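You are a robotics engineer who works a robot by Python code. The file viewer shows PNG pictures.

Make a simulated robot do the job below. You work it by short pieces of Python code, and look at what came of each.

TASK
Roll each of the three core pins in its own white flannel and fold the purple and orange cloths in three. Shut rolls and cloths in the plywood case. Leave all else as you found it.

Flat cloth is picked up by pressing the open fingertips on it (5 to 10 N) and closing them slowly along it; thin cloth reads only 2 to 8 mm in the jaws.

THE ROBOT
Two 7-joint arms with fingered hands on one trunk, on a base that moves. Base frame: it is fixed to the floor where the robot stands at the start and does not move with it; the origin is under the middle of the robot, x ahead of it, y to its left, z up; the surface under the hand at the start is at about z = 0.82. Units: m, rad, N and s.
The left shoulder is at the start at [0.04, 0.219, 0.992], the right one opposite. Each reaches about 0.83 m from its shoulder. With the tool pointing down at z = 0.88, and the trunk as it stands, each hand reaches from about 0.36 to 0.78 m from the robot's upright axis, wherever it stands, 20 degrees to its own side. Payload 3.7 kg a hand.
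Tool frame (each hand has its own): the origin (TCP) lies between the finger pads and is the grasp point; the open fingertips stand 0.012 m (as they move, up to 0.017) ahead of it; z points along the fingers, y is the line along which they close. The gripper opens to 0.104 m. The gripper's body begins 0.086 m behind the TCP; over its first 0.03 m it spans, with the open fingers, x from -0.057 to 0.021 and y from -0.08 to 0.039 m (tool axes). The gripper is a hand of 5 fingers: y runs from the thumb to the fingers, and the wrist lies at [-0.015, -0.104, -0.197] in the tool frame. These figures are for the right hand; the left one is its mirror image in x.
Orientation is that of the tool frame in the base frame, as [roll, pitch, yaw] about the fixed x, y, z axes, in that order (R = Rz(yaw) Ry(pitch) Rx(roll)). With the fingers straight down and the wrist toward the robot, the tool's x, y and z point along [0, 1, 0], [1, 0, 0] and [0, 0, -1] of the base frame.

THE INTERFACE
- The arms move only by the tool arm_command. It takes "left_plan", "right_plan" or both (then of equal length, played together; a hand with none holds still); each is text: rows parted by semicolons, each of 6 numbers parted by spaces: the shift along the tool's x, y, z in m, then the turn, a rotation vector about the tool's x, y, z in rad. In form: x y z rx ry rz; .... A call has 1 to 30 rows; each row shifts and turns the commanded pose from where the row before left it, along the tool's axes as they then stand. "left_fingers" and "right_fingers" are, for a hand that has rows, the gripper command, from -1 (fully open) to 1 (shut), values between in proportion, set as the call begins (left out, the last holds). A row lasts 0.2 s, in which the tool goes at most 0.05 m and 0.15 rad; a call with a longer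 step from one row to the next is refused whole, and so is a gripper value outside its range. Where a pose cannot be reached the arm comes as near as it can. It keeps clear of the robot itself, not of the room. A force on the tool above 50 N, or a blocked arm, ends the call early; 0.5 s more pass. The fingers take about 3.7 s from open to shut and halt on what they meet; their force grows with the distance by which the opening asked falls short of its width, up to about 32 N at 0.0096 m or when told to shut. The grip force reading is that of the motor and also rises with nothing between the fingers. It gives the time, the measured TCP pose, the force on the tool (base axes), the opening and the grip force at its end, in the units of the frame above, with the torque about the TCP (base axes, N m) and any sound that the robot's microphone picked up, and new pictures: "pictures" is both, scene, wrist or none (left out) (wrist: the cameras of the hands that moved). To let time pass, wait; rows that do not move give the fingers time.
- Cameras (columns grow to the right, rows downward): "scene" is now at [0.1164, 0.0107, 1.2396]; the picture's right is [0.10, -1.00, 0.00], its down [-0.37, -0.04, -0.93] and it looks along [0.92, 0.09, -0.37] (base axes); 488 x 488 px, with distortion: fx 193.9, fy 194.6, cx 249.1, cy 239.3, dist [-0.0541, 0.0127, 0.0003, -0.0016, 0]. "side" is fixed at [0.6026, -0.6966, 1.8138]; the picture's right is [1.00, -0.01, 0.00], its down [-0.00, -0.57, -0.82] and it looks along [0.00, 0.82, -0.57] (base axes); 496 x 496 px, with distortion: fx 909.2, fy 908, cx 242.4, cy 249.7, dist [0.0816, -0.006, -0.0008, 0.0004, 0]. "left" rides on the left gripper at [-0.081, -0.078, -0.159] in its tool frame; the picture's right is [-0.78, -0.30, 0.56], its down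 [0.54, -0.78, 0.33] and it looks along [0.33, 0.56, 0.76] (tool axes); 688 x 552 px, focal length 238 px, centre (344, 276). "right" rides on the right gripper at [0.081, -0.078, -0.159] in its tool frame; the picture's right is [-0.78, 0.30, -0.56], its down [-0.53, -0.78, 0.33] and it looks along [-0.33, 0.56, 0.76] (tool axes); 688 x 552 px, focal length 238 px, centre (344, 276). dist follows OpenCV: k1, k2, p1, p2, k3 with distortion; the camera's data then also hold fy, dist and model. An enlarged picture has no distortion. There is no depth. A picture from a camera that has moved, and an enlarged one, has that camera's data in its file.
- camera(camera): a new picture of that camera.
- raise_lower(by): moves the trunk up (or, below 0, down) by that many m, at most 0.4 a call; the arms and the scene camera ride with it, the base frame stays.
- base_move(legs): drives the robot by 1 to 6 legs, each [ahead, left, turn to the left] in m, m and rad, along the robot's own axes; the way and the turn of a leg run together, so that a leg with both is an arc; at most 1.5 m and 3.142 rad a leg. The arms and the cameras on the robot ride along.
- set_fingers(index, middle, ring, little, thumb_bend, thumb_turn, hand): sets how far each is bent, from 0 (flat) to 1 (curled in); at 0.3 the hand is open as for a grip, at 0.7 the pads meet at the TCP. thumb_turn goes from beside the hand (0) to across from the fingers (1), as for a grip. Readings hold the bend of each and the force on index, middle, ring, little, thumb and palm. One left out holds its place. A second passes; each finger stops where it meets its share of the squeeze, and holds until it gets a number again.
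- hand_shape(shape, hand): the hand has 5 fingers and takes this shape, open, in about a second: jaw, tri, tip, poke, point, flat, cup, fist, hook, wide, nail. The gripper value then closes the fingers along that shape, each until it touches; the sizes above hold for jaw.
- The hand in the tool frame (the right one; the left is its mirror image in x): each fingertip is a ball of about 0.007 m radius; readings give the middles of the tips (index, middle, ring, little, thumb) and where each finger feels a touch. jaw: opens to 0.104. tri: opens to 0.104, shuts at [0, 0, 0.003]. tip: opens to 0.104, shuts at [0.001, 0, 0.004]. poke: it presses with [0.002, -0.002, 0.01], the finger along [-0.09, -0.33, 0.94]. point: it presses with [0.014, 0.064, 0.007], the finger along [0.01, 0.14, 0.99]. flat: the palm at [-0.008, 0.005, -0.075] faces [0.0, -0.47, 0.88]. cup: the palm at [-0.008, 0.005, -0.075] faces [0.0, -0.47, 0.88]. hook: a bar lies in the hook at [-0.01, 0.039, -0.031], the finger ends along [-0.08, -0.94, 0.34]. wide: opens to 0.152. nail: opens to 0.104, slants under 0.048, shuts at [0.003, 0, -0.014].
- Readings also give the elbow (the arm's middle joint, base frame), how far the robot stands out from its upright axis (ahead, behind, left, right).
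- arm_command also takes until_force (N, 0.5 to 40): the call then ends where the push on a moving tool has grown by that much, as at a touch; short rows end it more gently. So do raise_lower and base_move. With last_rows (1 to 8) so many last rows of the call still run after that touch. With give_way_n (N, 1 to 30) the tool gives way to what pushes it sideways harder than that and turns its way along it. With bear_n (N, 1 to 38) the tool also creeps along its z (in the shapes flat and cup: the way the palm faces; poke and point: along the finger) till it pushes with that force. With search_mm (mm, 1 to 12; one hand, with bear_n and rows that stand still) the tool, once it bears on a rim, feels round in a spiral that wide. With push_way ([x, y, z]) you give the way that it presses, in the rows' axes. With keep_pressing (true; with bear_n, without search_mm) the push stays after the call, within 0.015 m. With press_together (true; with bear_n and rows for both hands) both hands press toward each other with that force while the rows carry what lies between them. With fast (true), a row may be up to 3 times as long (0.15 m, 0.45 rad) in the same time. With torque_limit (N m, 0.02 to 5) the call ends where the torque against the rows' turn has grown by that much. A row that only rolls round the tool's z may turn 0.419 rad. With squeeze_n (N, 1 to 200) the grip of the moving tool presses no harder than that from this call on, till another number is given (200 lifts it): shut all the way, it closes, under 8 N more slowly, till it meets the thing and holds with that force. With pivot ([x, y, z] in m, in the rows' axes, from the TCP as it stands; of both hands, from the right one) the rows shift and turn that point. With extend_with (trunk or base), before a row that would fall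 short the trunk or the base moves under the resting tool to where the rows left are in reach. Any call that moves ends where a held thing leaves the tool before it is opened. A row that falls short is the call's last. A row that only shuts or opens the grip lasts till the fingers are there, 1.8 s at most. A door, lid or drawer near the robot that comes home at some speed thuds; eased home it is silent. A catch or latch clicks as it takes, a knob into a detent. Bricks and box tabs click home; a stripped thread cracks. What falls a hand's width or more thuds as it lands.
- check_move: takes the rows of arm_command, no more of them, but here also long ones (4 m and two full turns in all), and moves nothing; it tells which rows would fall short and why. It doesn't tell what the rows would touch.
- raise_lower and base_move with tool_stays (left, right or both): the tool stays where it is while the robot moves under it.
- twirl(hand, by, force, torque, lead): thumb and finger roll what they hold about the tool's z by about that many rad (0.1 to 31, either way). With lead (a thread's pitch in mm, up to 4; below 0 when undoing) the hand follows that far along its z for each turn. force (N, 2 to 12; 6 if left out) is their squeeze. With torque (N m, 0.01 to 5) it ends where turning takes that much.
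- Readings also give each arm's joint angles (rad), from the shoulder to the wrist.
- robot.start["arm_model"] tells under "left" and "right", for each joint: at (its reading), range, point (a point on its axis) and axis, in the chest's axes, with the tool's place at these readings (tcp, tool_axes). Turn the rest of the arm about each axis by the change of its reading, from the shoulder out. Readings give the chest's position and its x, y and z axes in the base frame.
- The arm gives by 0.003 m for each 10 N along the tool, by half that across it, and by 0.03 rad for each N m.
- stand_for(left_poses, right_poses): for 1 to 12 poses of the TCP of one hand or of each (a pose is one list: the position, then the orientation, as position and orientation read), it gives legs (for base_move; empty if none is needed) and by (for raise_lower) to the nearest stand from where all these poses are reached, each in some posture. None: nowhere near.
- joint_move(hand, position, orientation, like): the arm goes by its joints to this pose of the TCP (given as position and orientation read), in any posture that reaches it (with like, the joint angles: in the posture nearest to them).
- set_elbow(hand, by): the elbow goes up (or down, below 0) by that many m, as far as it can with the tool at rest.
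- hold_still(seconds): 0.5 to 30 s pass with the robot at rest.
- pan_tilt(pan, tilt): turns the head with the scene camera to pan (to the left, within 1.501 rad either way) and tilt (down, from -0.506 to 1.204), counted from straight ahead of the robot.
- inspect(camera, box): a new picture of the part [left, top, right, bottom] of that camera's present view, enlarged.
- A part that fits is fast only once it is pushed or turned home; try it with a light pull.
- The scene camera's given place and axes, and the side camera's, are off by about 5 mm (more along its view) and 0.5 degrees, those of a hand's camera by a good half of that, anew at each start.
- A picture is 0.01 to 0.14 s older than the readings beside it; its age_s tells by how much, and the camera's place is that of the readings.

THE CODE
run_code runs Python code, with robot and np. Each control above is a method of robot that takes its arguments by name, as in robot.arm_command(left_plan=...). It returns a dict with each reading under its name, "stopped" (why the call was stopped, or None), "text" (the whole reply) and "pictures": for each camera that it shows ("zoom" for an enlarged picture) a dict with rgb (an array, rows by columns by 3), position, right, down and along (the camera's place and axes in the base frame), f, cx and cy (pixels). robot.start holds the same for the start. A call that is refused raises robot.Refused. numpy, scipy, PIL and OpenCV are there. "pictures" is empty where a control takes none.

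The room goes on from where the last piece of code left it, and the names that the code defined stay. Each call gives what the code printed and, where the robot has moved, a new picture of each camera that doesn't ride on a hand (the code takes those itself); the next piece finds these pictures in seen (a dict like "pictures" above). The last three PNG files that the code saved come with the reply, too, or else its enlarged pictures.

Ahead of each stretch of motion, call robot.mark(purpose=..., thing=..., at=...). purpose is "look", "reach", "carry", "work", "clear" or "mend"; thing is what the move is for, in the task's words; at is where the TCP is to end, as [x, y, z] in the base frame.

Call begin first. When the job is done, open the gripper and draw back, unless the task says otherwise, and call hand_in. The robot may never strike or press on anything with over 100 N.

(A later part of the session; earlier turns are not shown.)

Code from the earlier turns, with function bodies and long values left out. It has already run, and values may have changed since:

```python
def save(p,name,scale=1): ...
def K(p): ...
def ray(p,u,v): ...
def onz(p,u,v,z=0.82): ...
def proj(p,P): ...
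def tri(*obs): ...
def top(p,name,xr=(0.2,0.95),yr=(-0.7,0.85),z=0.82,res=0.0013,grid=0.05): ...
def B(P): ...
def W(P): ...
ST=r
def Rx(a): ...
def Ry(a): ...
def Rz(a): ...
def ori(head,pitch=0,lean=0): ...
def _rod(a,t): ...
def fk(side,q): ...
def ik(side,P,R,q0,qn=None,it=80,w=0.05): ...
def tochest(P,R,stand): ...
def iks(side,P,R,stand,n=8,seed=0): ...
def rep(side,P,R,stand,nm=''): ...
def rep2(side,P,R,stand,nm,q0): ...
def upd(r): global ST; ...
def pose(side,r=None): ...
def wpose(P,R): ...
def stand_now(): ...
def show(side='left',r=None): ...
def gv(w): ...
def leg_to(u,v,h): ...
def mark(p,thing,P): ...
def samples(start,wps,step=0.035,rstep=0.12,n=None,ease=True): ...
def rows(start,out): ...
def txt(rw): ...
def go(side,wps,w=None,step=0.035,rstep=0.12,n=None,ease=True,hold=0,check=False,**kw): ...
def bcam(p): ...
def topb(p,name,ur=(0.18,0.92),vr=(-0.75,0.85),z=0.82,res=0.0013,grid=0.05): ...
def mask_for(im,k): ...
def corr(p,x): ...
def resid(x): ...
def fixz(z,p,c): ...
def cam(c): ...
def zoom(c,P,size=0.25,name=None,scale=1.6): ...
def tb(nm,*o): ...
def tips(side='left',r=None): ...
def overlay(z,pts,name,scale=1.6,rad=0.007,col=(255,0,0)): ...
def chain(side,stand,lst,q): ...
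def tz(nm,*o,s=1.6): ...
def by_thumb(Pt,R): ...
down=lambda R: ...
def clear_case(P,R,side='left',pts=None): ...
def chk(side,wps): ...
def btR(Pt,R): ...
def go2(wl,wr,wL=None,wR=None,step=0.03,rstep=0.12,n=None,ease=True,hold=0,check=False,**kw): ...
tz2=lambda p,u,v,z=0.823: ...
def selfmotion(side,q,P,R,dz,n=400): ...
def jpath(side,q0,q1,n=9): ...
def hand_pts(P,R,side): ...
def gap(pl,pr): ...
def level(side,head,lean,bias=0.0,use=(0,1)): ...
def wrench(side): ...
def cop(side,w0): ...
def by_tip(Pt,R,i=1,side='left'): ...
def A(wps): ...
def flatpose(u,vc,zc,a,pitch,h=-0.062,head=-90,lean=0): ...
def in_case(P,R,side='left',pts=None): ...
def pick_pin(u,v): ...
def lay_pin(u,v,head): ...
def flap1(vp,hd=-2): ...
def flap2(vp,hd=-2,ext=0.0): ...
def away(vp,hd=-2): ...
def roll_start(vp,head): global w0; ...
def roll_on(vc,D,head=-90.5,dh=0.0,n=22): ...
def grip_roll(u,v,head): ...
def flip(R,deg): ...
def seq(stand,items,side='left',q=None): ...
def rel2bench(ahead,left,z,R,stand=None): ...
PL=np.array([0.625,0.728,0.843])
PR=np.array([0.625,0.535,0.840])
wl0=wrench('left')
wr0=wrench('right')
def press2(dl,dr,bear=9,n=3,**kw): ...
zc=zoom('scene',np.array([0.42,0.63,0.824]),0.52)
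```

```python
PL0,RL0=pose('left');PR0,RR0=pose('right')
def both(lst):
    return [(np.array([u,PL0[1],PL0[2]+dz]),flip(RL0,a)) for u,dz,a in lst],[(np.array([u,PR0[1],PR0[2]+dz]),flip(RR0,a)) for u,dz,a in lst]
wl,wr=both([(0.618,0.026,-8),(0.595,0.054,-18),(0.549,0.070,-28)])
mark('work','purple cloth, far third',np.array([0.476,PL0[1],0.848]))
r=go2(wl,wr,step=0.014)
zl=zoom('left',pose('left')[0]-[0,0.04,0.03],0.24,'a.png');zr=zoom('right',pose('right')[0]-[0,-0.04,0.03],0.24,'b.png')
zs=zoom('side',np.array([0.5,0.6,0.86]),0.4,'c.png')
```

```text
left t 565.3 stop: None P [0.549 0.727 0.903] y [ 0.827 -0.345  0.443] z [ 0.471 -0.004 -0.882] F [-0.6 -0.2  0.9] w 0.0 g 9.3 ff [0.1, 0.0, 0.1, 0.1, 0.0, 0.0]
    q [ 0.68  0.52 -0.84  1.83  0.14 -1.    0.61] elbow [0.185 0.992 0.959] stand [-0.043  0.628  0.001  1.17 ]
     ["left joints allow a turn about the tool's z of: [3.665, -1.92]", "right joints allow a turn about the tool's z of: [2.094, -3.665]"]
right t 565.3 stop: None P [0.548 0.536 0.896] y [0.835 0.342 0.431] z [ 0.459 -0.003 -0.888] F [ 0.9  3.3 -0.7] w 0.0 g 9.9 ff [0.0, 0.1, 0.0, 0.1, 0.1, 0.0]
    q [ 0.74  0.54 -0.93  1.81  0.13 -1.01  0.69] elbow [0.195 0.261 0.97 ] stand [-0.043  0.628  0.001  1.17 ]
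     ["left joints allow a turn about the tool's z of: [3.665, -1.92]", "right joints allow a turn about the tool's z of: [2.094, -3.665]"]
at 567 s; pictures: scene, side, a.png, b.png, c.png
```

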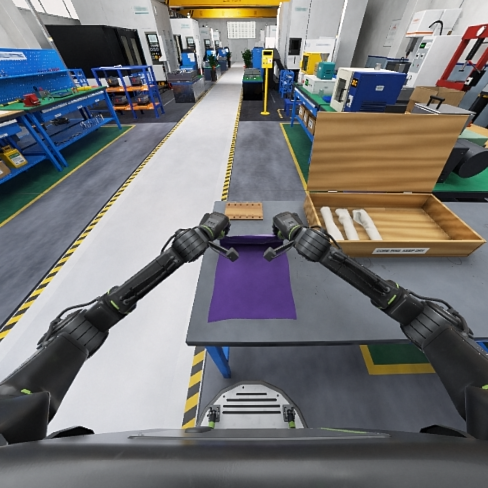

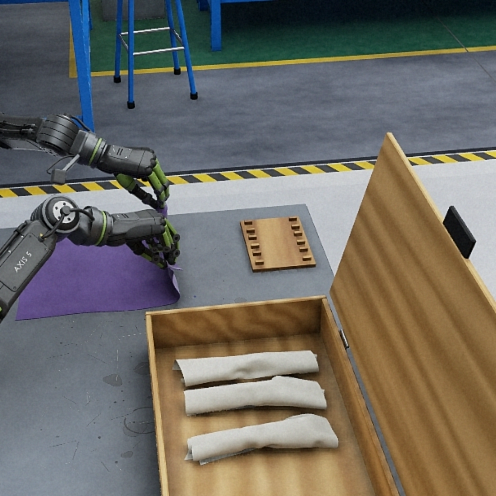

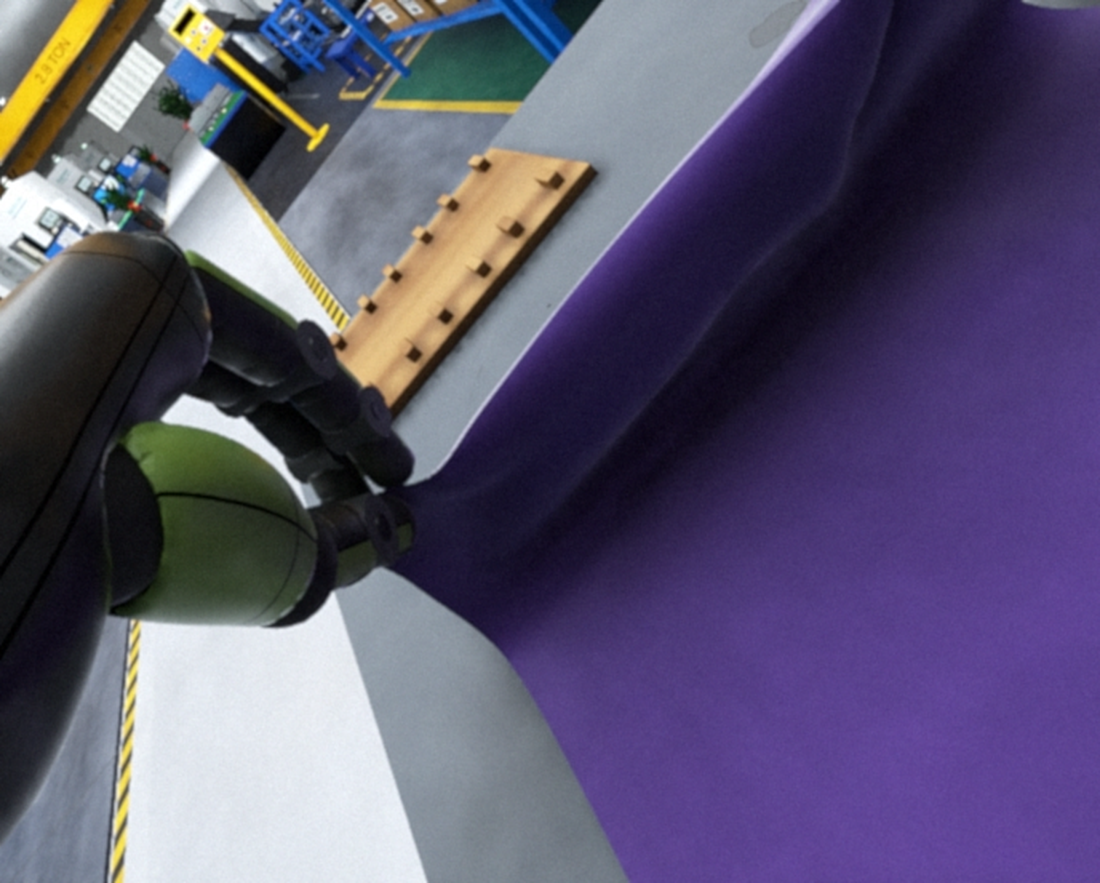

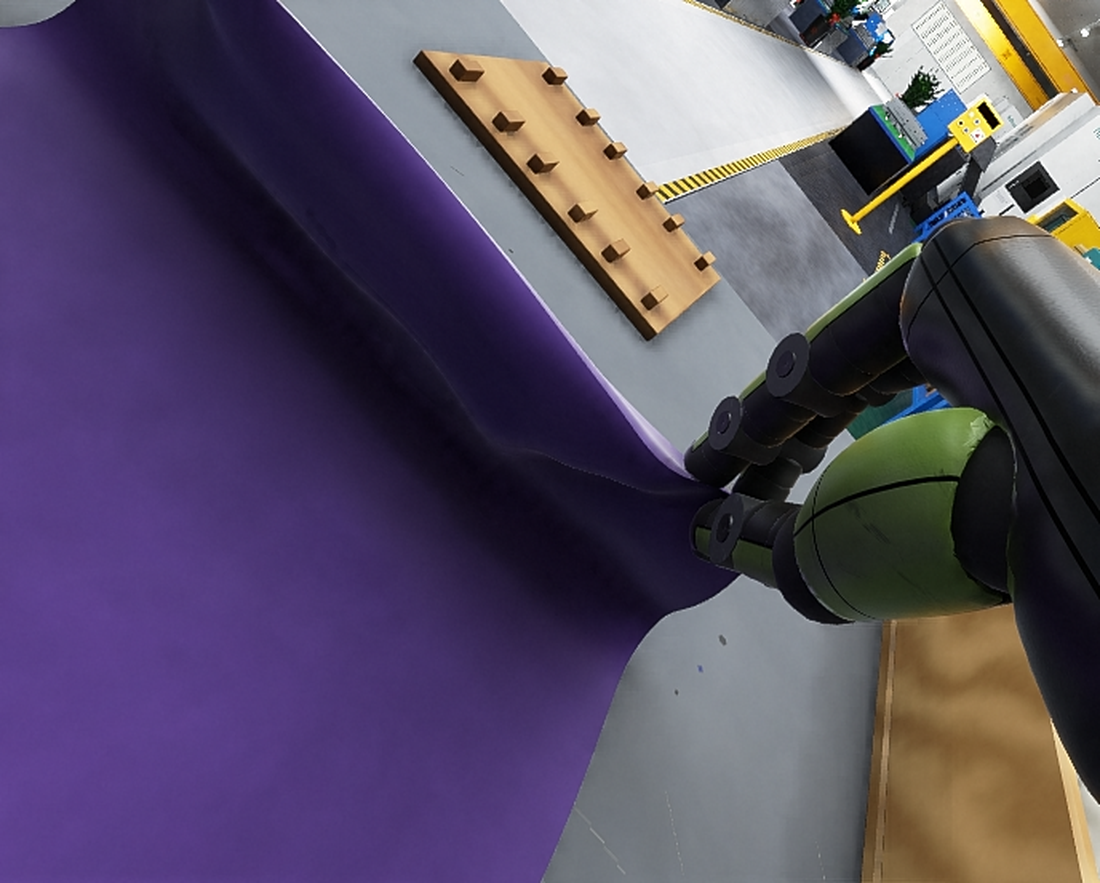

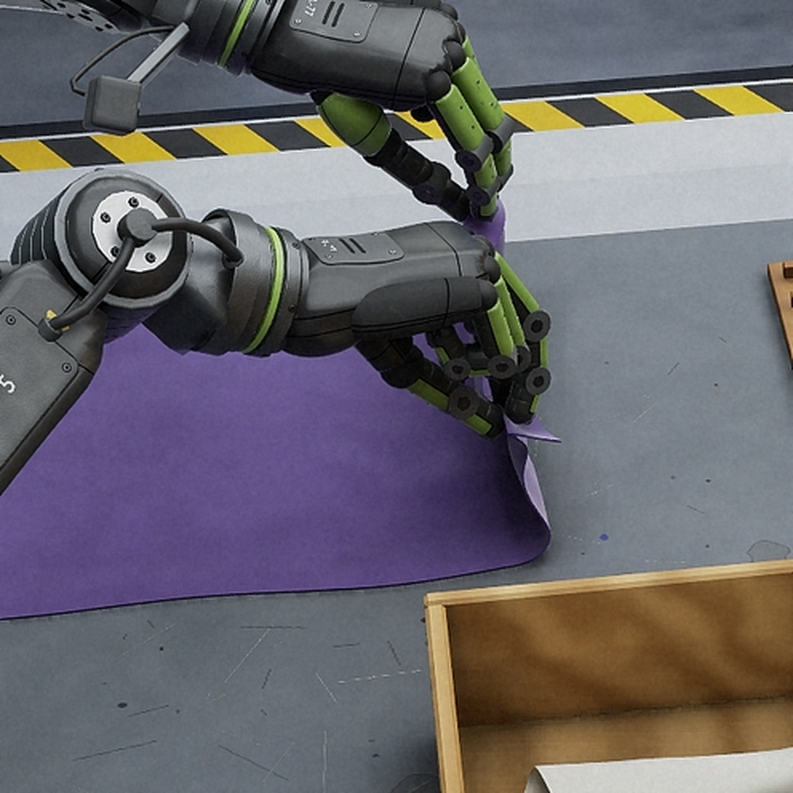

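```python
wl,wr=both([(0.505,0.054,-34),(0.480,0.028,-33),(0.472,0.011,-26)])
print(go2(wl,wr,step=0.014,check=True)[:200])
r=go2(wl,wr,step=0.014)
zc=zoom('scene',np.array([0.42,0.63,0.824]),0.52)
topb(zc,'a.png',(0.22,0.72),(0.45,0.82),0.826,0.0006,0.02)
zr=zoom('right',pose('right')[0]-[0,-0.04,0.0],0.24,'b.png')
zs=zoom('side',np.array([0.48,0.55,0.84]),0.25,'c.png')
```

```text
every row is in reach
left fingertips at the last pose, as now bent (base frame): [[0.369, 0.777, 0.848], [0.369, 0.793, 0.848], [0.333, 0.808, 0.911], [0.332, 0.82, 0.915], [0.357, 0.787, 0.843]]
rig
left t 570.0 stop: None P [0.472 0.726 0.85 ] y [ 0.831 -0.351  0.431] z [ 0.459 -0.005 -0.889] F [-0.4 -0.   1.2] w 0.0 g 9.8 ff [0.0, 0.1, 0.0, 0.1, 0.0, 0.0]
    q [ 0.45  0.58 -0.86  2.01 -0.06 -1.    0.71] elbow [0.126 1.009 0.93 ] stand [-0.043  0.628  0.001  1.17 ]
     ["left joints allow a turn about the tool's z of: [4.712, -1.396]", "right joints allow a turn about the tool's z of: [1.571, -4.538]"]
right t 570.0 stop: None P [0.473 0.536 0.843] y [0.843 0.348 0.411] z [ 0.437  0.005 -0.9  ] F [ 0.8  3.1 -0.1] w 0.0 g 10.5 ff [0.0, 0.0, 0.0, 0.0, 0.1, 0.1]
    q [ 0.52  0.61 -0.96  1.99 -0.05 -1.02  0.8 ] elbow [0.141 0.242 0.942] stand [-0.043  0.628  0.001  1.17 ]
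     ["left joints allow a turn about the tool's z of: [4.712, -1.396]", "right joints allow a turn about the tool's z of: [1.571, -4.538]"]
at 570 s; pictures: scene, side, a.png, b.png, c.png
```

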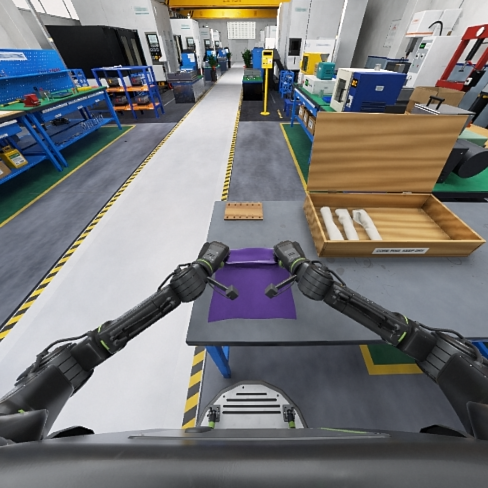

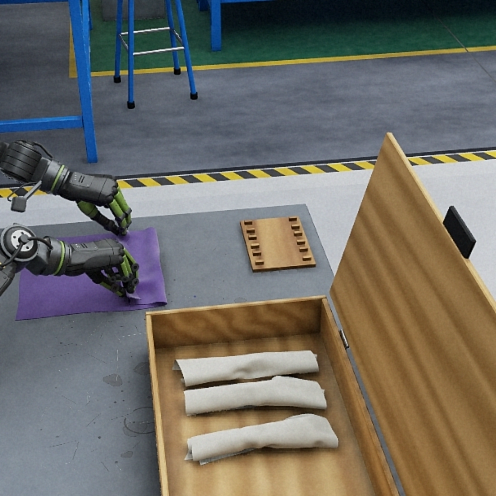

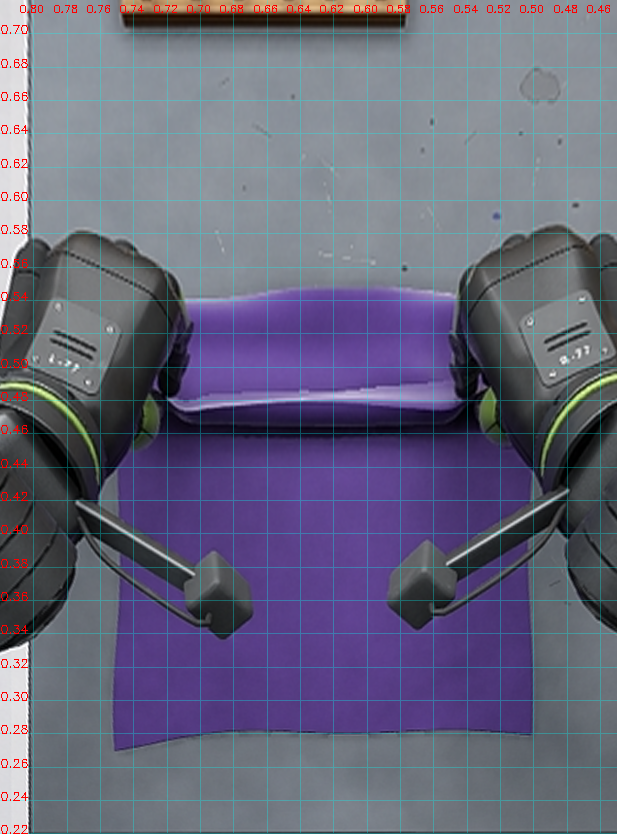

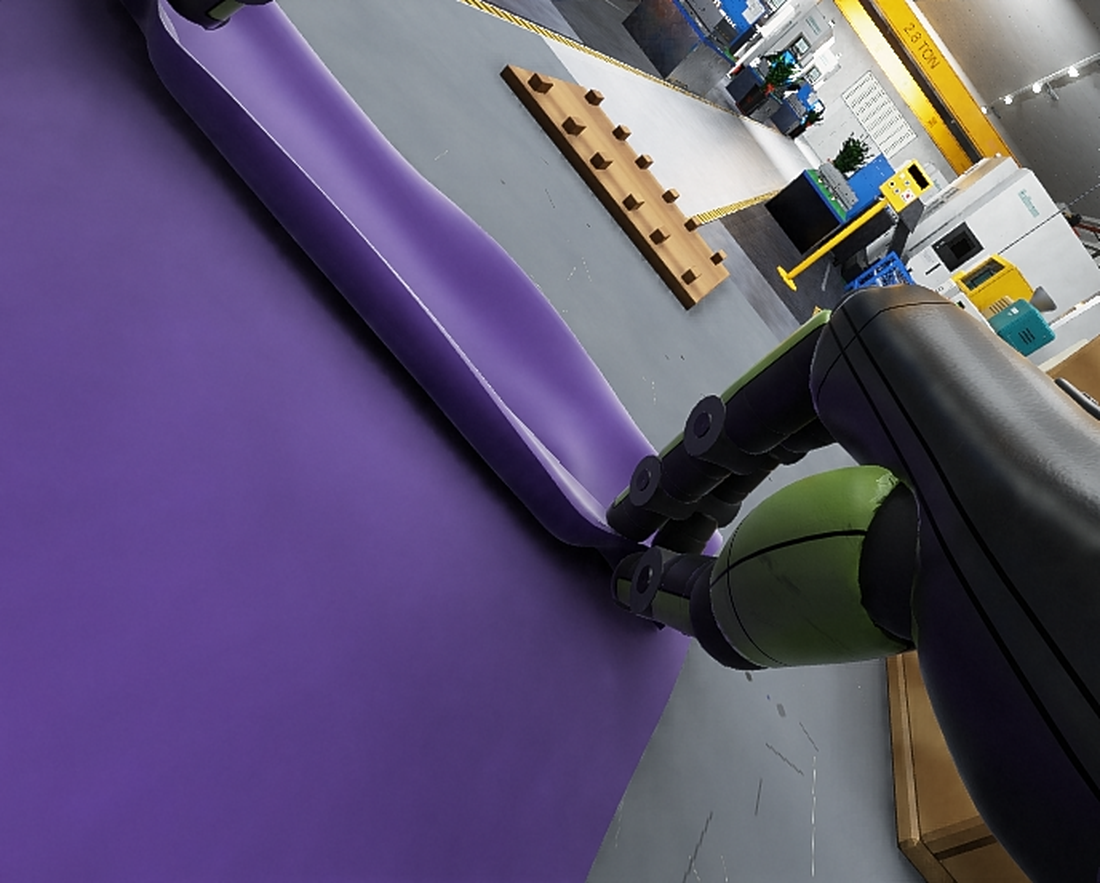

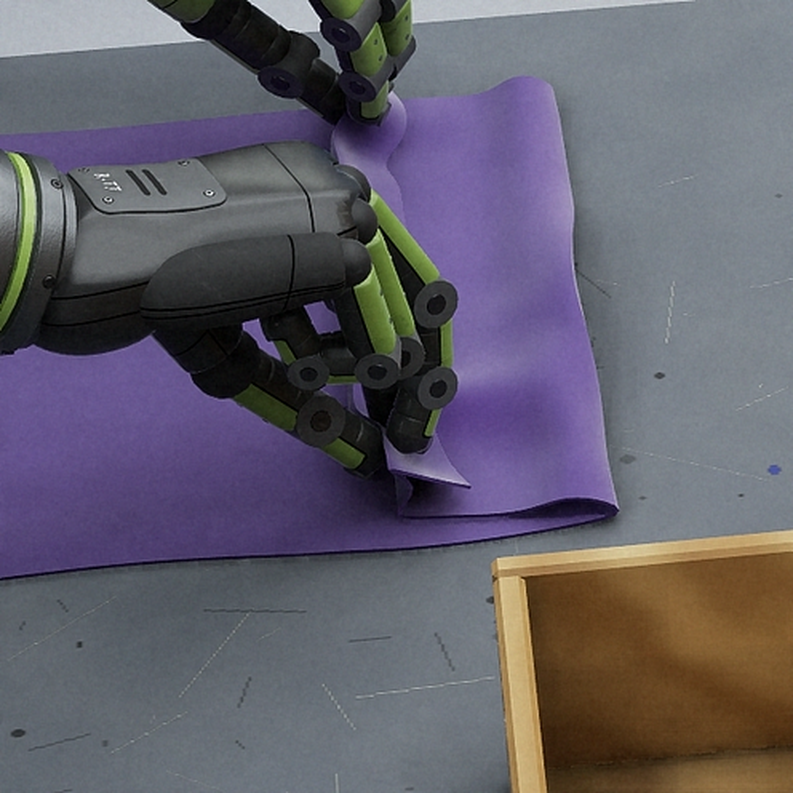

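```python
wl,wr=both([(0.455,0.011,-18),(0.425,0.009,-6),(0.385,0.009,0),(0.35,0.022,0)])
mark('clear','purple cloth, far third',np.array([0.35,PL0[1],0.86]))
r=go2(wl,wr,wL=0.032,wR=0.032,n=14)
zc=zoom('scene',np.array([0.42,0.63,0.824]),0.52)
topb(zc,'a.png',(0.22,0.72),(0.45,0.82),0.826,0.0006,0.02)
zr=zoom('right',np.array([0.42,0.6,0.83]),0.3,'b.png')
zs=zoom('side',np.array([0.45,0.58,0.84]),0.28,'c.png')
```

```text
left t 573.8 stop: None P [0.35  0.726 0.86 ] y [ 0.94  -0.342  0.014] z [ 0.01  -0.011 -1.   ] F [-0.3  0.3 -0.1] w 0.0338 g 0.0 ff [0.0, 0.1, 0.1, 0.0, 0.1, 0.1]
    q [ 0.51  0.63 -0.84  2.29  0.42 -1.52  0.74] elbow [0.137 1.023 0.946] stand [-0.043  0.628  0.001  1.17 ]
     ["left joints allow a turn about the tool's z of: [4.014, -0.698]", "right joints allow a turn about the tool's z of: [0.698, -4.014]"]
right t 573.8 stop: None P [0.35  0.536 0.854] y [0.938 0.347 0.006] z [ 0.004  0.005 -1.   ] F [ 0.1 -0.2  0.1] w 0.0321 g 0.0 ff [0.0, 0.0, 0.0, 0.0, 0.0, 0.0]
    q [ 0.56  0.65 -0.92  2.27  0.43 -1.5   0.8 ] elbow [0.147 0.229 0.956] stand [-0.043  0.628  0.001  1.17 ]
     ["left joints allow a turn about the tool's z of: [4.014, -0.698]", "right joints allow a turn about the tool's z of: [0.698, -4.014]"]
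at 574 s; pictures: scene, side, a.png, b.png, c.png
```

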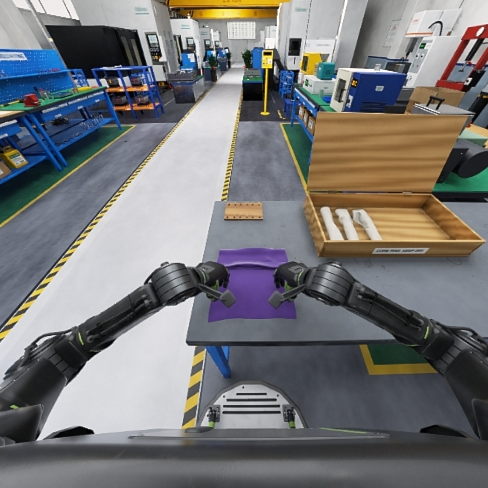

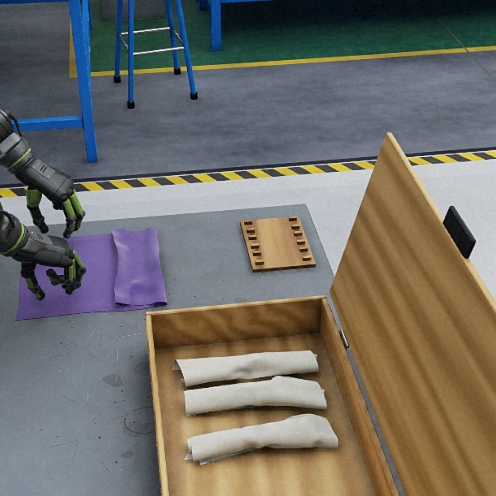

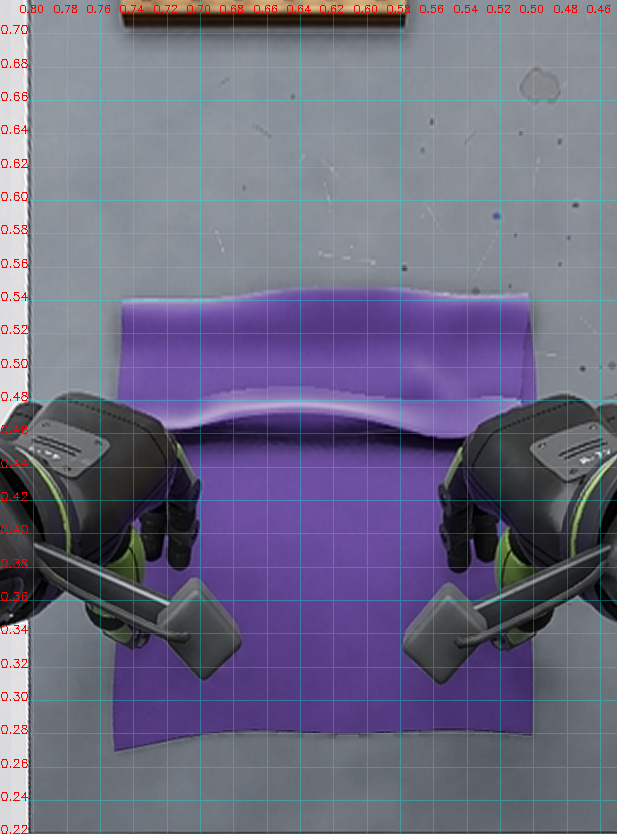

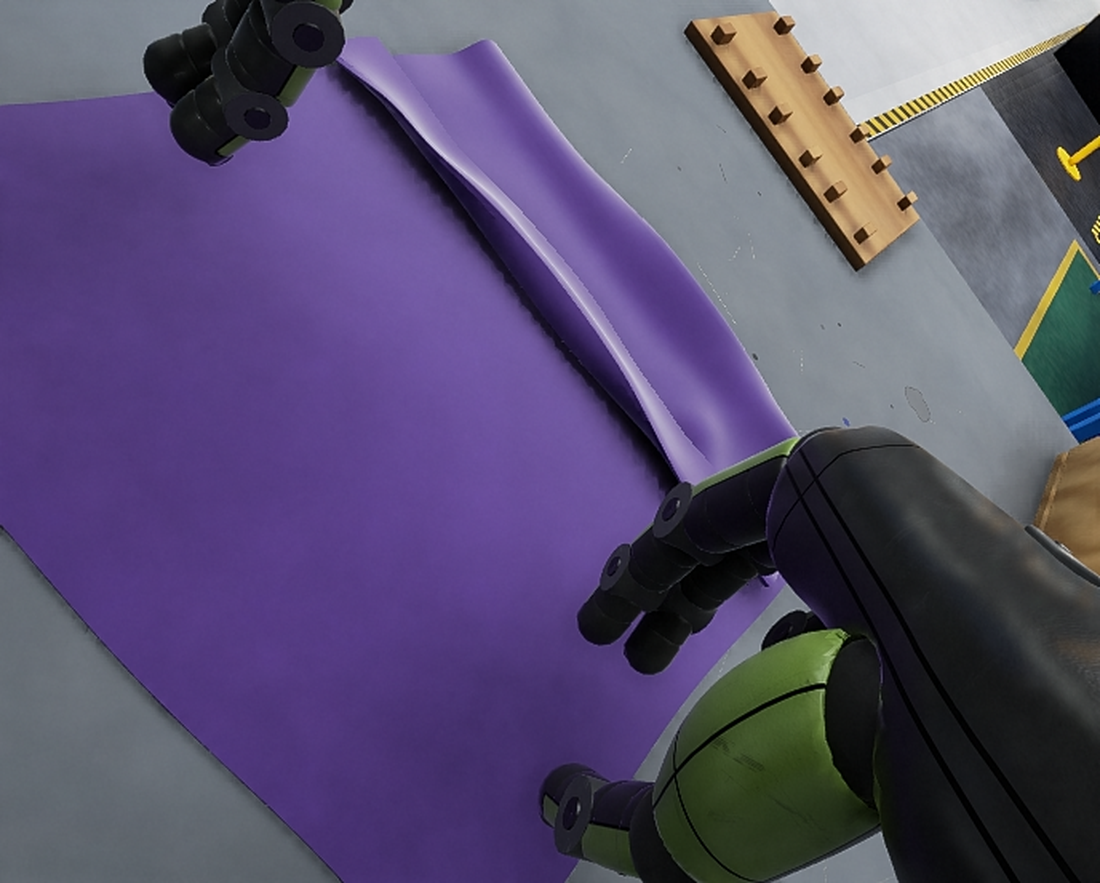

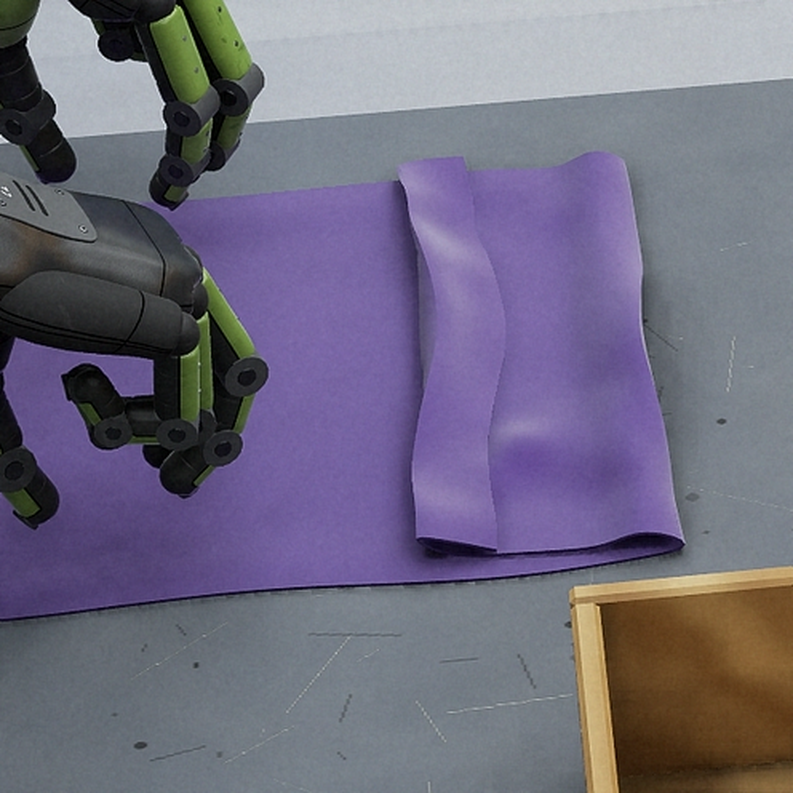

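```python
zs=zoom('side',np.array([0.47,0.62,0.835]),0.19,'a.png')
zc=zoom('scene',np.array([0.47,0.625,0.835]),0.28,'b.png')
zl=zoom('left',np.array([0.47,0.6,0.83]),0.24,'c.png')
for h in (20,30,40,50,60):
    print(h,[gap((np.array([0.5,d,0.84]),ori(-h)),(np.array([0.5,-d,0.84]),ori(h)))[0] for d in (0.03,0.04,0.05,0.06,0.07)])
```

```text
20 [-0.024, -0.027, -0.041, -0.027, -0.007]
30 [-0.041, -0.027, -0.007, 0.013, 0.033]
40 [-0.015, -0.009, 0.011, 0.031, 0.051]
50 [-0.016, -0.016, 0.004, 0.024, 0.044]
60 [-0.018, -0.02, 0.0, 0.02, 0.04]
at 574 s; pictures: a.png, b.png, c.png
```

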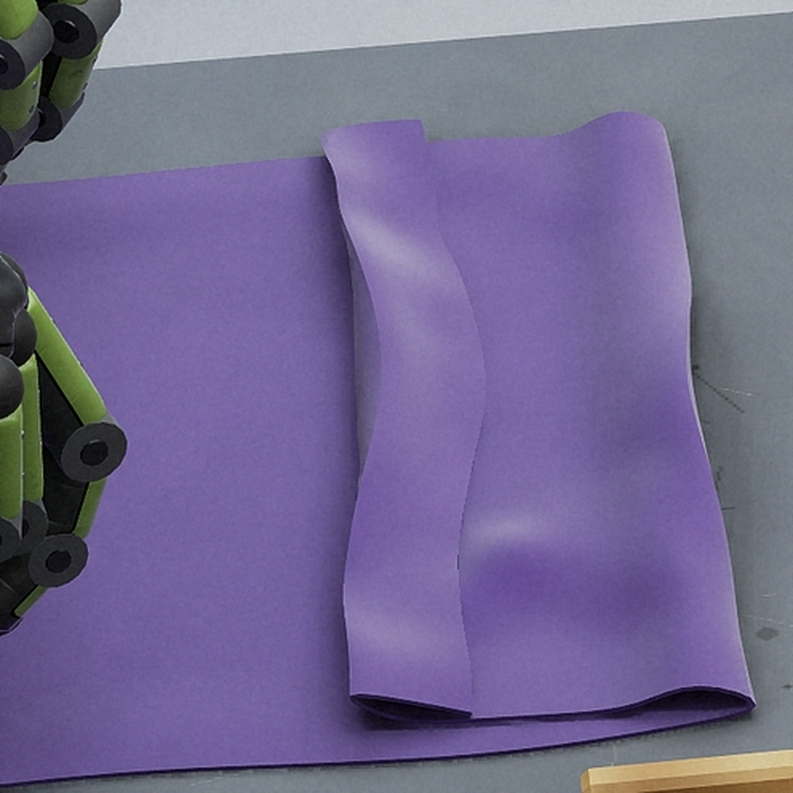

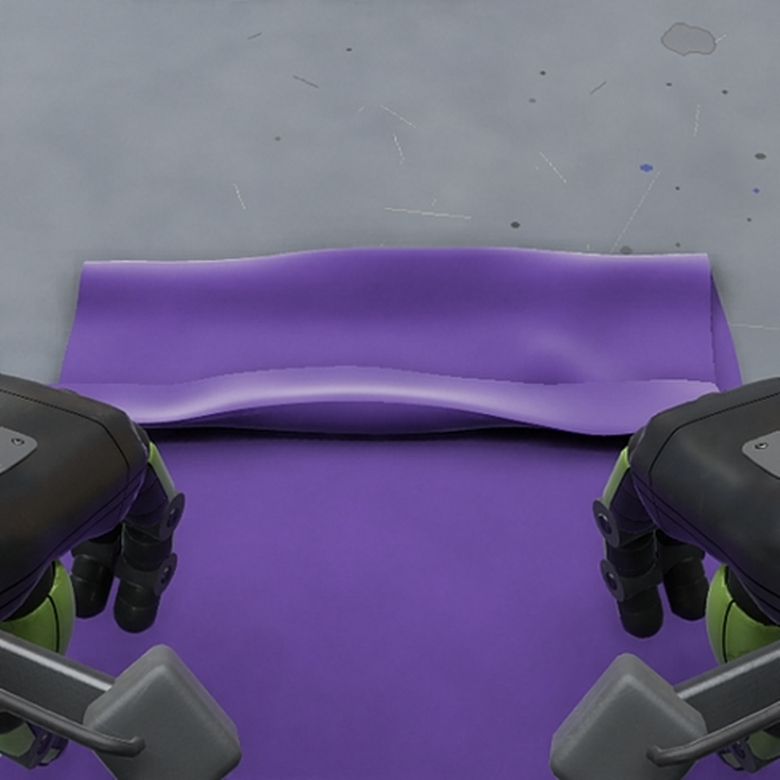

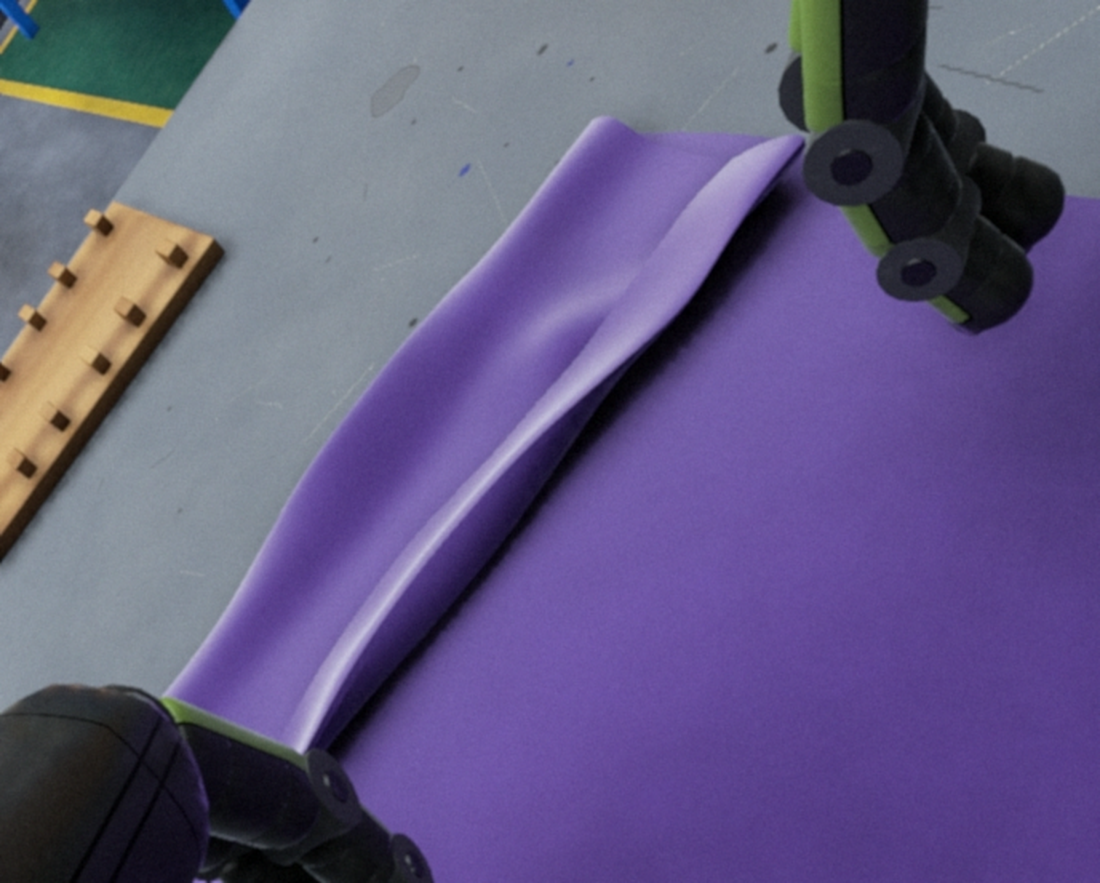

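```python
def curve_tri(p1,pts1,p2,pts2,zs_=np.arange(0.82,0.87,0.0005)):
    pts2=np.array(pts2,float);out=[]
    for x,y in pts1:
        best=None
        for z in zs_:
            X=onz(p1,x/1.6,y/1.6,z);uv=proj(p2,X)[0]*1.6
            e=abs(uv[1]-np.interp(uv[0],pts2[:,0],pts2[:,1]))
            if best is None or e<best[0]:best=(e,B(X))
        out.append(best[1]);print(best[1].round(4),round(best[0],1))
    return np.array(out)
E=curve_tri(zs,[(425,122),(440,230),(470,300),(485,380),(478,450),(462,520),(460,600),(472,712)],zc,[(60,385),(170,383),(230,372),(330,366),(420,372),(520,380),(600,382),(718,382)])
print();F_=curve_tri(zs,[(340,200),(365,280),(381,370),(365,460),(345,570)],zc,[(140,425),(190,418),(250,405),(330,400),(420,404),(500,420),(570,433),(630,433)])
print();C_=curve_tri(zs,[(665,125),(690,290),(692,400),(730,550),(753,700)],zc,[(85,262),(230,260),(350,248),(500,248),(600,255),(708,254)])
```

```text
[0.48  0.757 0.825] 0.2
[0.482 0.708 0.824] 0.2
[0.488 0.677 0.824] 0.1
[0.49  0.643 0.823] 0.4
[0.487 0.614 0.823] 0.4
[0.482 0.582 0.826] 0.2
[0.481 0.549 0.827] 0.3
[0.482 0.509 0.825] 0.2

[0.458 0.713 0.832] 0.1
[0.463 0.67  0.837] 0.2
[0.466 0.634 0.835] 0.5
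[0.461 0.599 0.834] 0.1
[0.455 0.56  0.831] 0.2

[0.541 0.748 0.824] 0.2
[0.542 0.667 0.828] 0.2
[0.539 0.611 0.835] 0.0
[0.544 0.561 0.826] 0.4
[0.545 0.505 0.824] 0.3
at 574 s; pictures: none, as the robot has not moved
```

```python
RL=ori(-40,10);RR=ori(40,10)
def by_fing(Pt,R,side):
    t=np.array(ST[side+'_fingertips']);return np.array(Pt)-R@(t[0]+t[1])/2
PL=by_fing([0.510,0.674,0.841],RL,'left');PR=by_fing([0.506,0.582,0.834],RR,'right')
print(PL,PR,gap((PL,RL),(PR,RR)))
wl=[(np.array([0.42,0.71,0.885]),ori(-30,5)),(PL+[-0.004,0,0.025],RL),(PL,RL)]
wr=[(np.array([0.42,0.55,0.879]),ori(30,5)),(PR+[-0.004,0,0.025],RR),(PR,RR)]
print(min(gap(a,b)[0] for a,b in zip(samples(pose('left'),wl,n=12),samples(pose('right'),wr,n=12))),go2(wl,wr,check=True)[:30])
mark('mend','purple cloth, turned-back hem',PL)
r=go2(wl,wr,step=0.025)
wl0=wrench('left');wr0=wrench('right')
r=go2([(PL-[0,0,0.008],RL)],[(PR-[0,0,0.008],RR)],n=3,ease=False,until_force=1.5)
r=go2([],[],n=0,hold=3,bear_n=2)
print(cop('left',wl0),cop('right',wr0));print(tips('left').round(4),tips('right').round(4))
zs=zoom('side',np.array([0.47,0.62,0.835]),0.22,'a.png')
zl=zoom('left',np.array([0.48,0.66,0.83]),0.18,'b.png')
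zr=zoom('right',np.array([0.48,0.59,0.83]),0.18,'c.png')
```

```text
[0.493 0.688 0.849] [0.489 0.568 0.842] (0.016, 30, 30)
0.015 every row is in reach
left fin
left t 576.2 stop: None P [0.493 0.688 0.849] y [ 0.753 -0.634 -0.176] z [-0.132  0.116 -0.984] F [-0.4  0.1 -0.5] w 0.0338 g 0.0 ff [0.0, 0.0, 0.0, 0.1, 0.0, 0.1]
    q [ 0.9   0.35 -0.9   1.5   0.83 -1.39  0.12] elbow [0.243 0.942 0.993] stand [-0.043  0.628  0.001  1.17 ]
     ["left joints allow a turn about the tool's z of: [1.396, -1.571]", "right joints allow a turn about the tool's z of: [1.571, -1.396]"]
right t 576.2 stop: None P [0.489 0.568 0.841] y [ 0.756  0.63  -0.178] z [-0.137 -0.114 -0.984] F [ 0.  -1.2  0. ] w 0.0321 g 0.0 ff [0.0, 0.0, 0.0, 0.1, 0.0, 0.0]
    q [ 0.92  0.38 -0.95  1.51  0.85 -1.35  0.16] elbow [0.243 0.307 0.997] stand [-0.043  0.628  0.001  1.17 ]
     ["left joints allow a turn about the tool's z of: [1.396, -1.571]", "right joints allow a turn about the tool's z of: [1.571, -1.396]"]
left t 577.6 stop: stopped in row 3 (right hand): the force on the tool changed by as much as was asked; the commanded pose now lies on the row's line, as far along as the tool got P [0.493 0.688 0.843] y [ 0.754 -0.634 -0.174] z [-0.132  0.113 -0.985] F [-0.5 -0.  -0.5] w 0.0338 g 0.0 ff [0.1, 0.1, 0.0, 0.0, 0.1, 0.0]
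    q [ 0.9   0.35 -0.9   1.49  0.82 -1.38  0.12] elbow [0.241 0.941 0.991] stand [-0.043  0.628  0.001  1.17 ]
     ["left joints allow a turn about the tool's z of: [1.396, -1.571]", "right joints allow a turn about the tool's z of: [1.571, -1.396]", "stopped in row 3 (right hand): the force on the tool changed by as much as was asked; the commanded pose now lies on the row's line, as far along as the tool got"]
right t 577.6 stop: stopped in row 3 (right hand): the force on the tool changed by as much as was asked; the commanded pose now lies on the row's line, as far along as the tool got P [0.489 0.568 0.836] y [ 0.756  0.63  -0.178] z [-0.137 -0.114 -0.984] F [ 0.3 -1.3  0.8] w 0.0325 g 0.0 ff [0.0, 0.0, 0.1, 0.0, 0.0, 0.0]
    q [ 0.91  0.38 -0.95  1.51  0.85 -1.34  0.16] elbow [0.242 0.306 0.995] stand [-0.043  0.628  0.001  1.17 ]
     ["left joints allow a turn about the tool's z of: [1.396, -1.571]", "right joints allow a turn about the tool's z of: [1.571, -1.396]", "stopped in row 3 (right hand): the force on the tool changed by as much as was asked; the commanded pose now lies on the row's line, as far along as the tool got"]
left t 578.5 stop: None P [0.494 0.688 0.842] y [ 0.754 -0.634 -0.171] z [-0.129  0.111 -0.985] F [ 0.2 -0.5  2.4] w 0.0334 g 0.0 ff [0.1, 0.0, 0.0, 0.1, 0.0, 0.0]
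    q [ 0.89  0.35 -0.9   1.49  0.82 -1.37  0.12] elbow [0.24  0.941 0.99 ] stand [-0.043  0.628  0.001  1.17 ]
     ["left joints allow a turn about the tool's z of: [1.396, -1.571]", "right joints allow a turn about the tool's z of: [1.571, -1.396]"]
right t 578.5 stop: None P [0.489 0.568 0.836] y [ 0.757  0.63  -0.176] z [-0.135 -0.112 -0.984] F [-0.  -0.7  1.7] w 0.0329 g 0.1 ff [0.0, 0.1, 0.0, 0.0, 0.0, 0.1]
    q [ 0.91  0.38 -0.95  1.5   0.85 -1.34  0.16] elbow [0.242 0.307 0.995] stand [-0.043  0.628  0.001  1.17 ]
     ["left joints allow a turn about the tool's z of: [1.396, -1.571]", "right joints allow a turn about the tool's z of: [1.571, -1.396]"]
('F', array([ 0.6, -0.6,  2.9]), 'cop(tool x,y)', array([-0.004,  0.015])) ('F', array([-0. ,  0.5,  1.7]), 'cop(tool x,y)', array([0.012, 0.023]))
[[0.506 0.667 0.833]
 [0.516 0.68  0.834]
 [0.512 0.706 0.898]
 [0.518 0.713 0.904]
 [0.475 0.703 0.843]] [[0.5   0.589 0.829]
 [0.511 0.574 0.827]
 [0.507 0.551 0.893]
 [0.514 0.542 0.898]
 [0.47  0.552 0.838]]
at 578 s; pictures: scene, side, a.png, b.png, c.png
```

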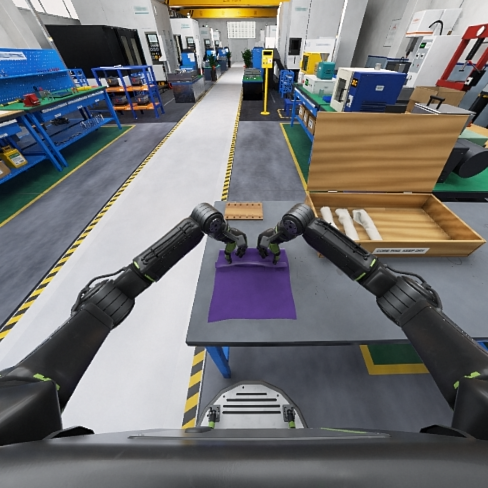

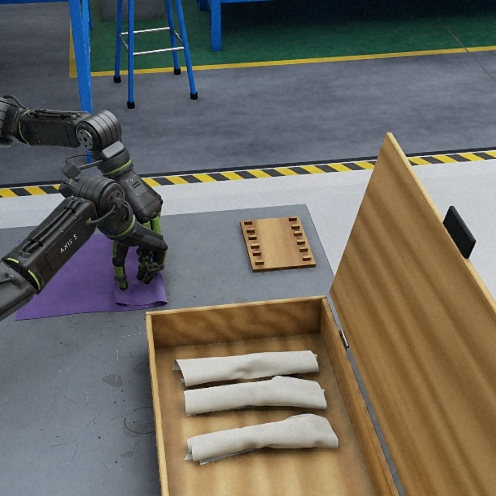

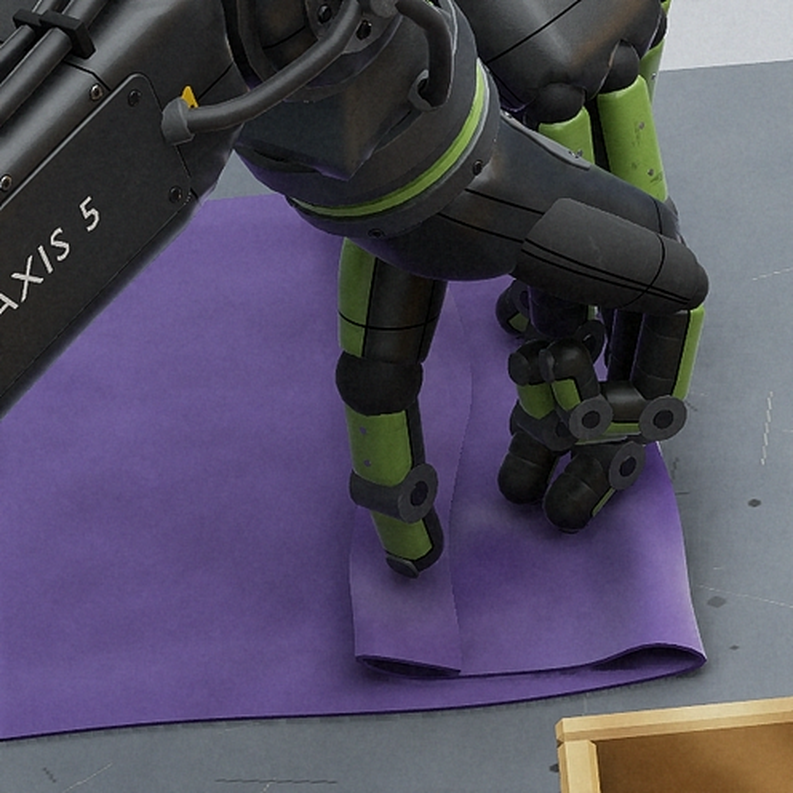

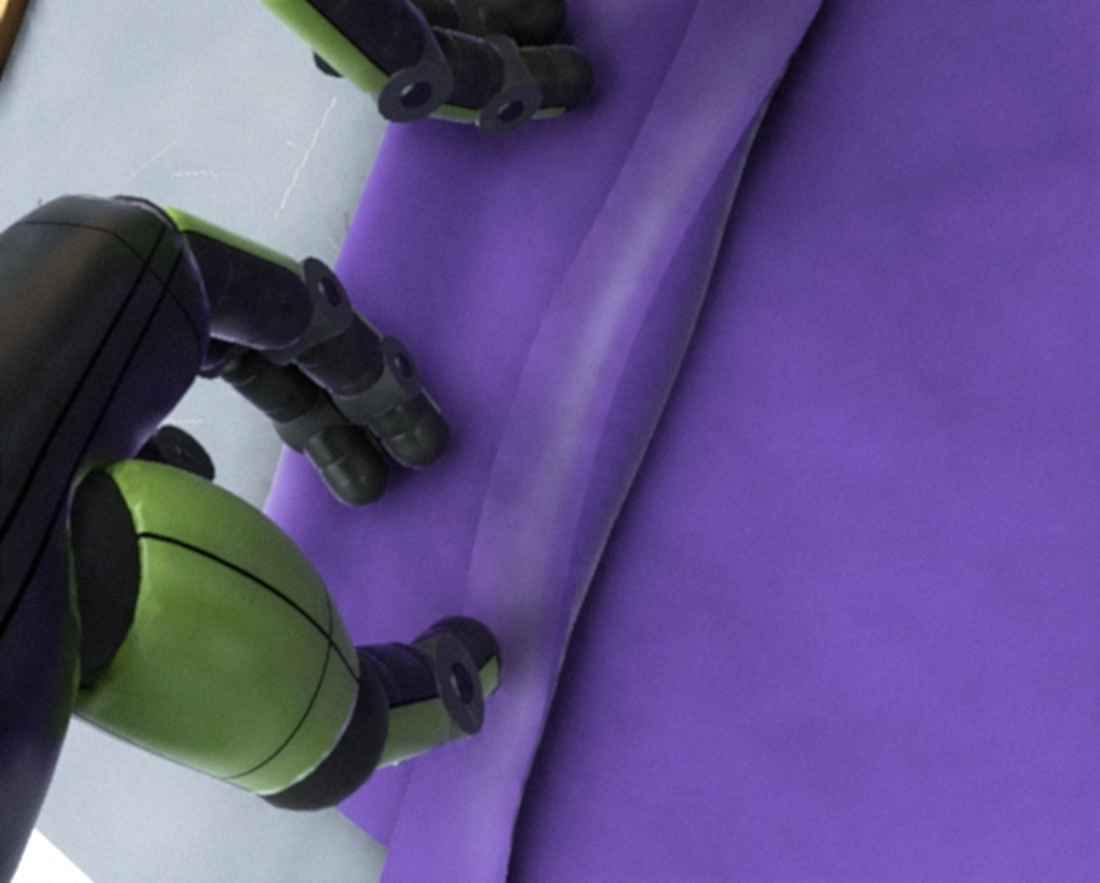

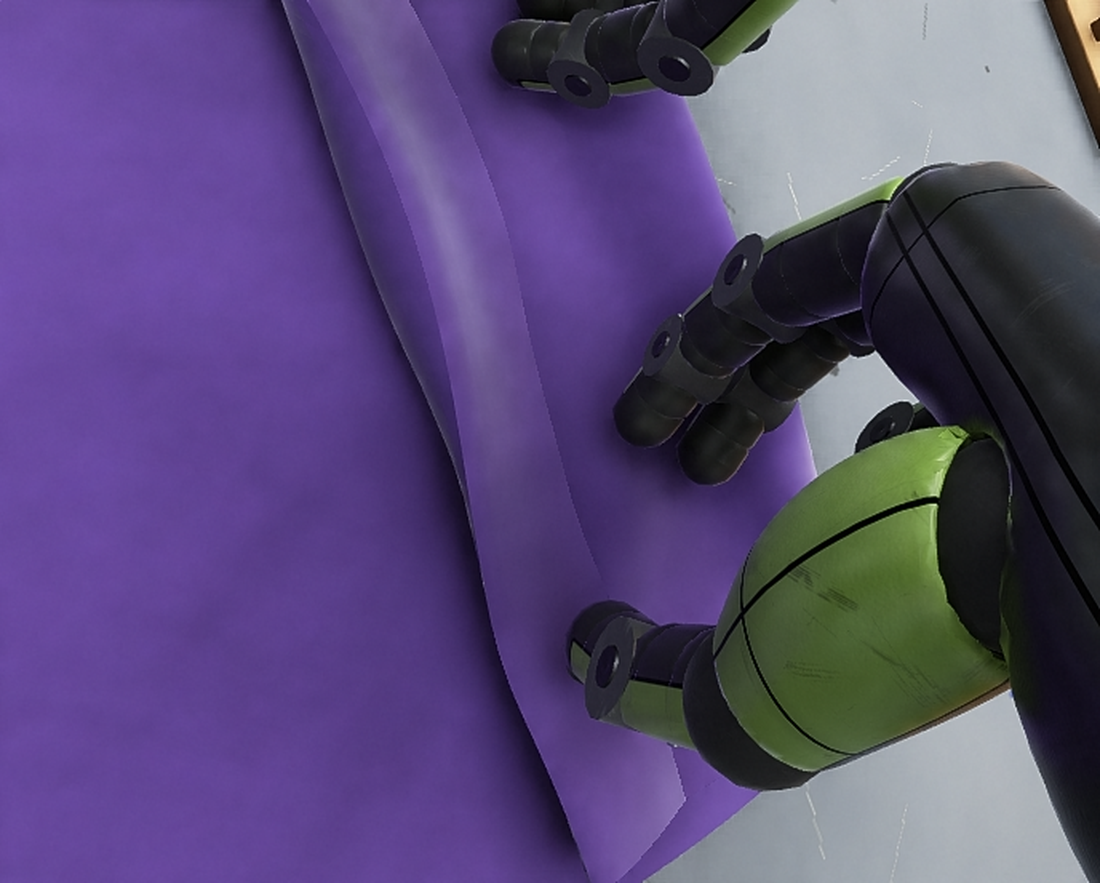

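```python
PL,RL=pose('left');PR,RR=pose('right')
wl=[(PL+[-0.004,0,0.0025],RL),(PL+[-0.03,0.003,0.0025],RL),(PL+[-0.06,0.008,0.0025],RL)]
wr=[(PR+[-0.004,0,0.0022],RR),(PR+[-0.03,-0.003,0.0022],RR),(PR+[-0.06,-0.008,0.0022],RR)]
r=go2(wl,wr,step=0.006,ease=False)
zs=zoom('side',np.array([0.45,0.62,0.835]),0.22,'a.png')
zl=zoom('left',np.array([0.45,0.66,0.83]),0.2,'b.png')
zr=zoom('right',np.array([0.45,0.59,0.83]),0.2,'c.png')
```

```text
left t 581.0 stop: None P [0.432 0.696 0.843] y [ 0.754 -0.635 -0.169] z [-0.131  0.106 -0.986] F [-0.1  0.  -0.3] w 0.0334 g 0.0 ff [0.0, 0.0, 0.0, 0.1, 0.0, 0.0]
    q [ 0.78  0.46 -0.89  1.77  0.79 -1.44  0.24] elbow [0.211 0.974 0.973] stand [-0.043  0.628  0.001  1.17 ]
     ["left joints allow a turn about the tool's z of: [2.269, -1.745]", "right joints allow a turn about the tool's z of: [1.745, -2.269]"]
right t 581.0 stop: None P [0.428 0.559 0.837] y [ 0.756  0.63  -0.178] z [-0.137 -0.114 -0.984] F [ 0.1 -1.1  0. ] w 0.0329 g 0.0 ff [0.0, 0.1, 0.0, 0.0, 0.0, 0.1]
    q [ 0.81  0.49 -0.95  1.78  0.81 -1.41  0.29] elbow [0.214 0.275 0.98 ] stand [-0.043  0.628  0.001  1.17 ]
     ["left joints allow a turn about the tool's z of: [2.269, -1.745]", "right joints allow a turn about the tool's z of: [1.745, -2.269]"]
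at 581 s; pictures: scene, side, a.png, b.png, c.png
```

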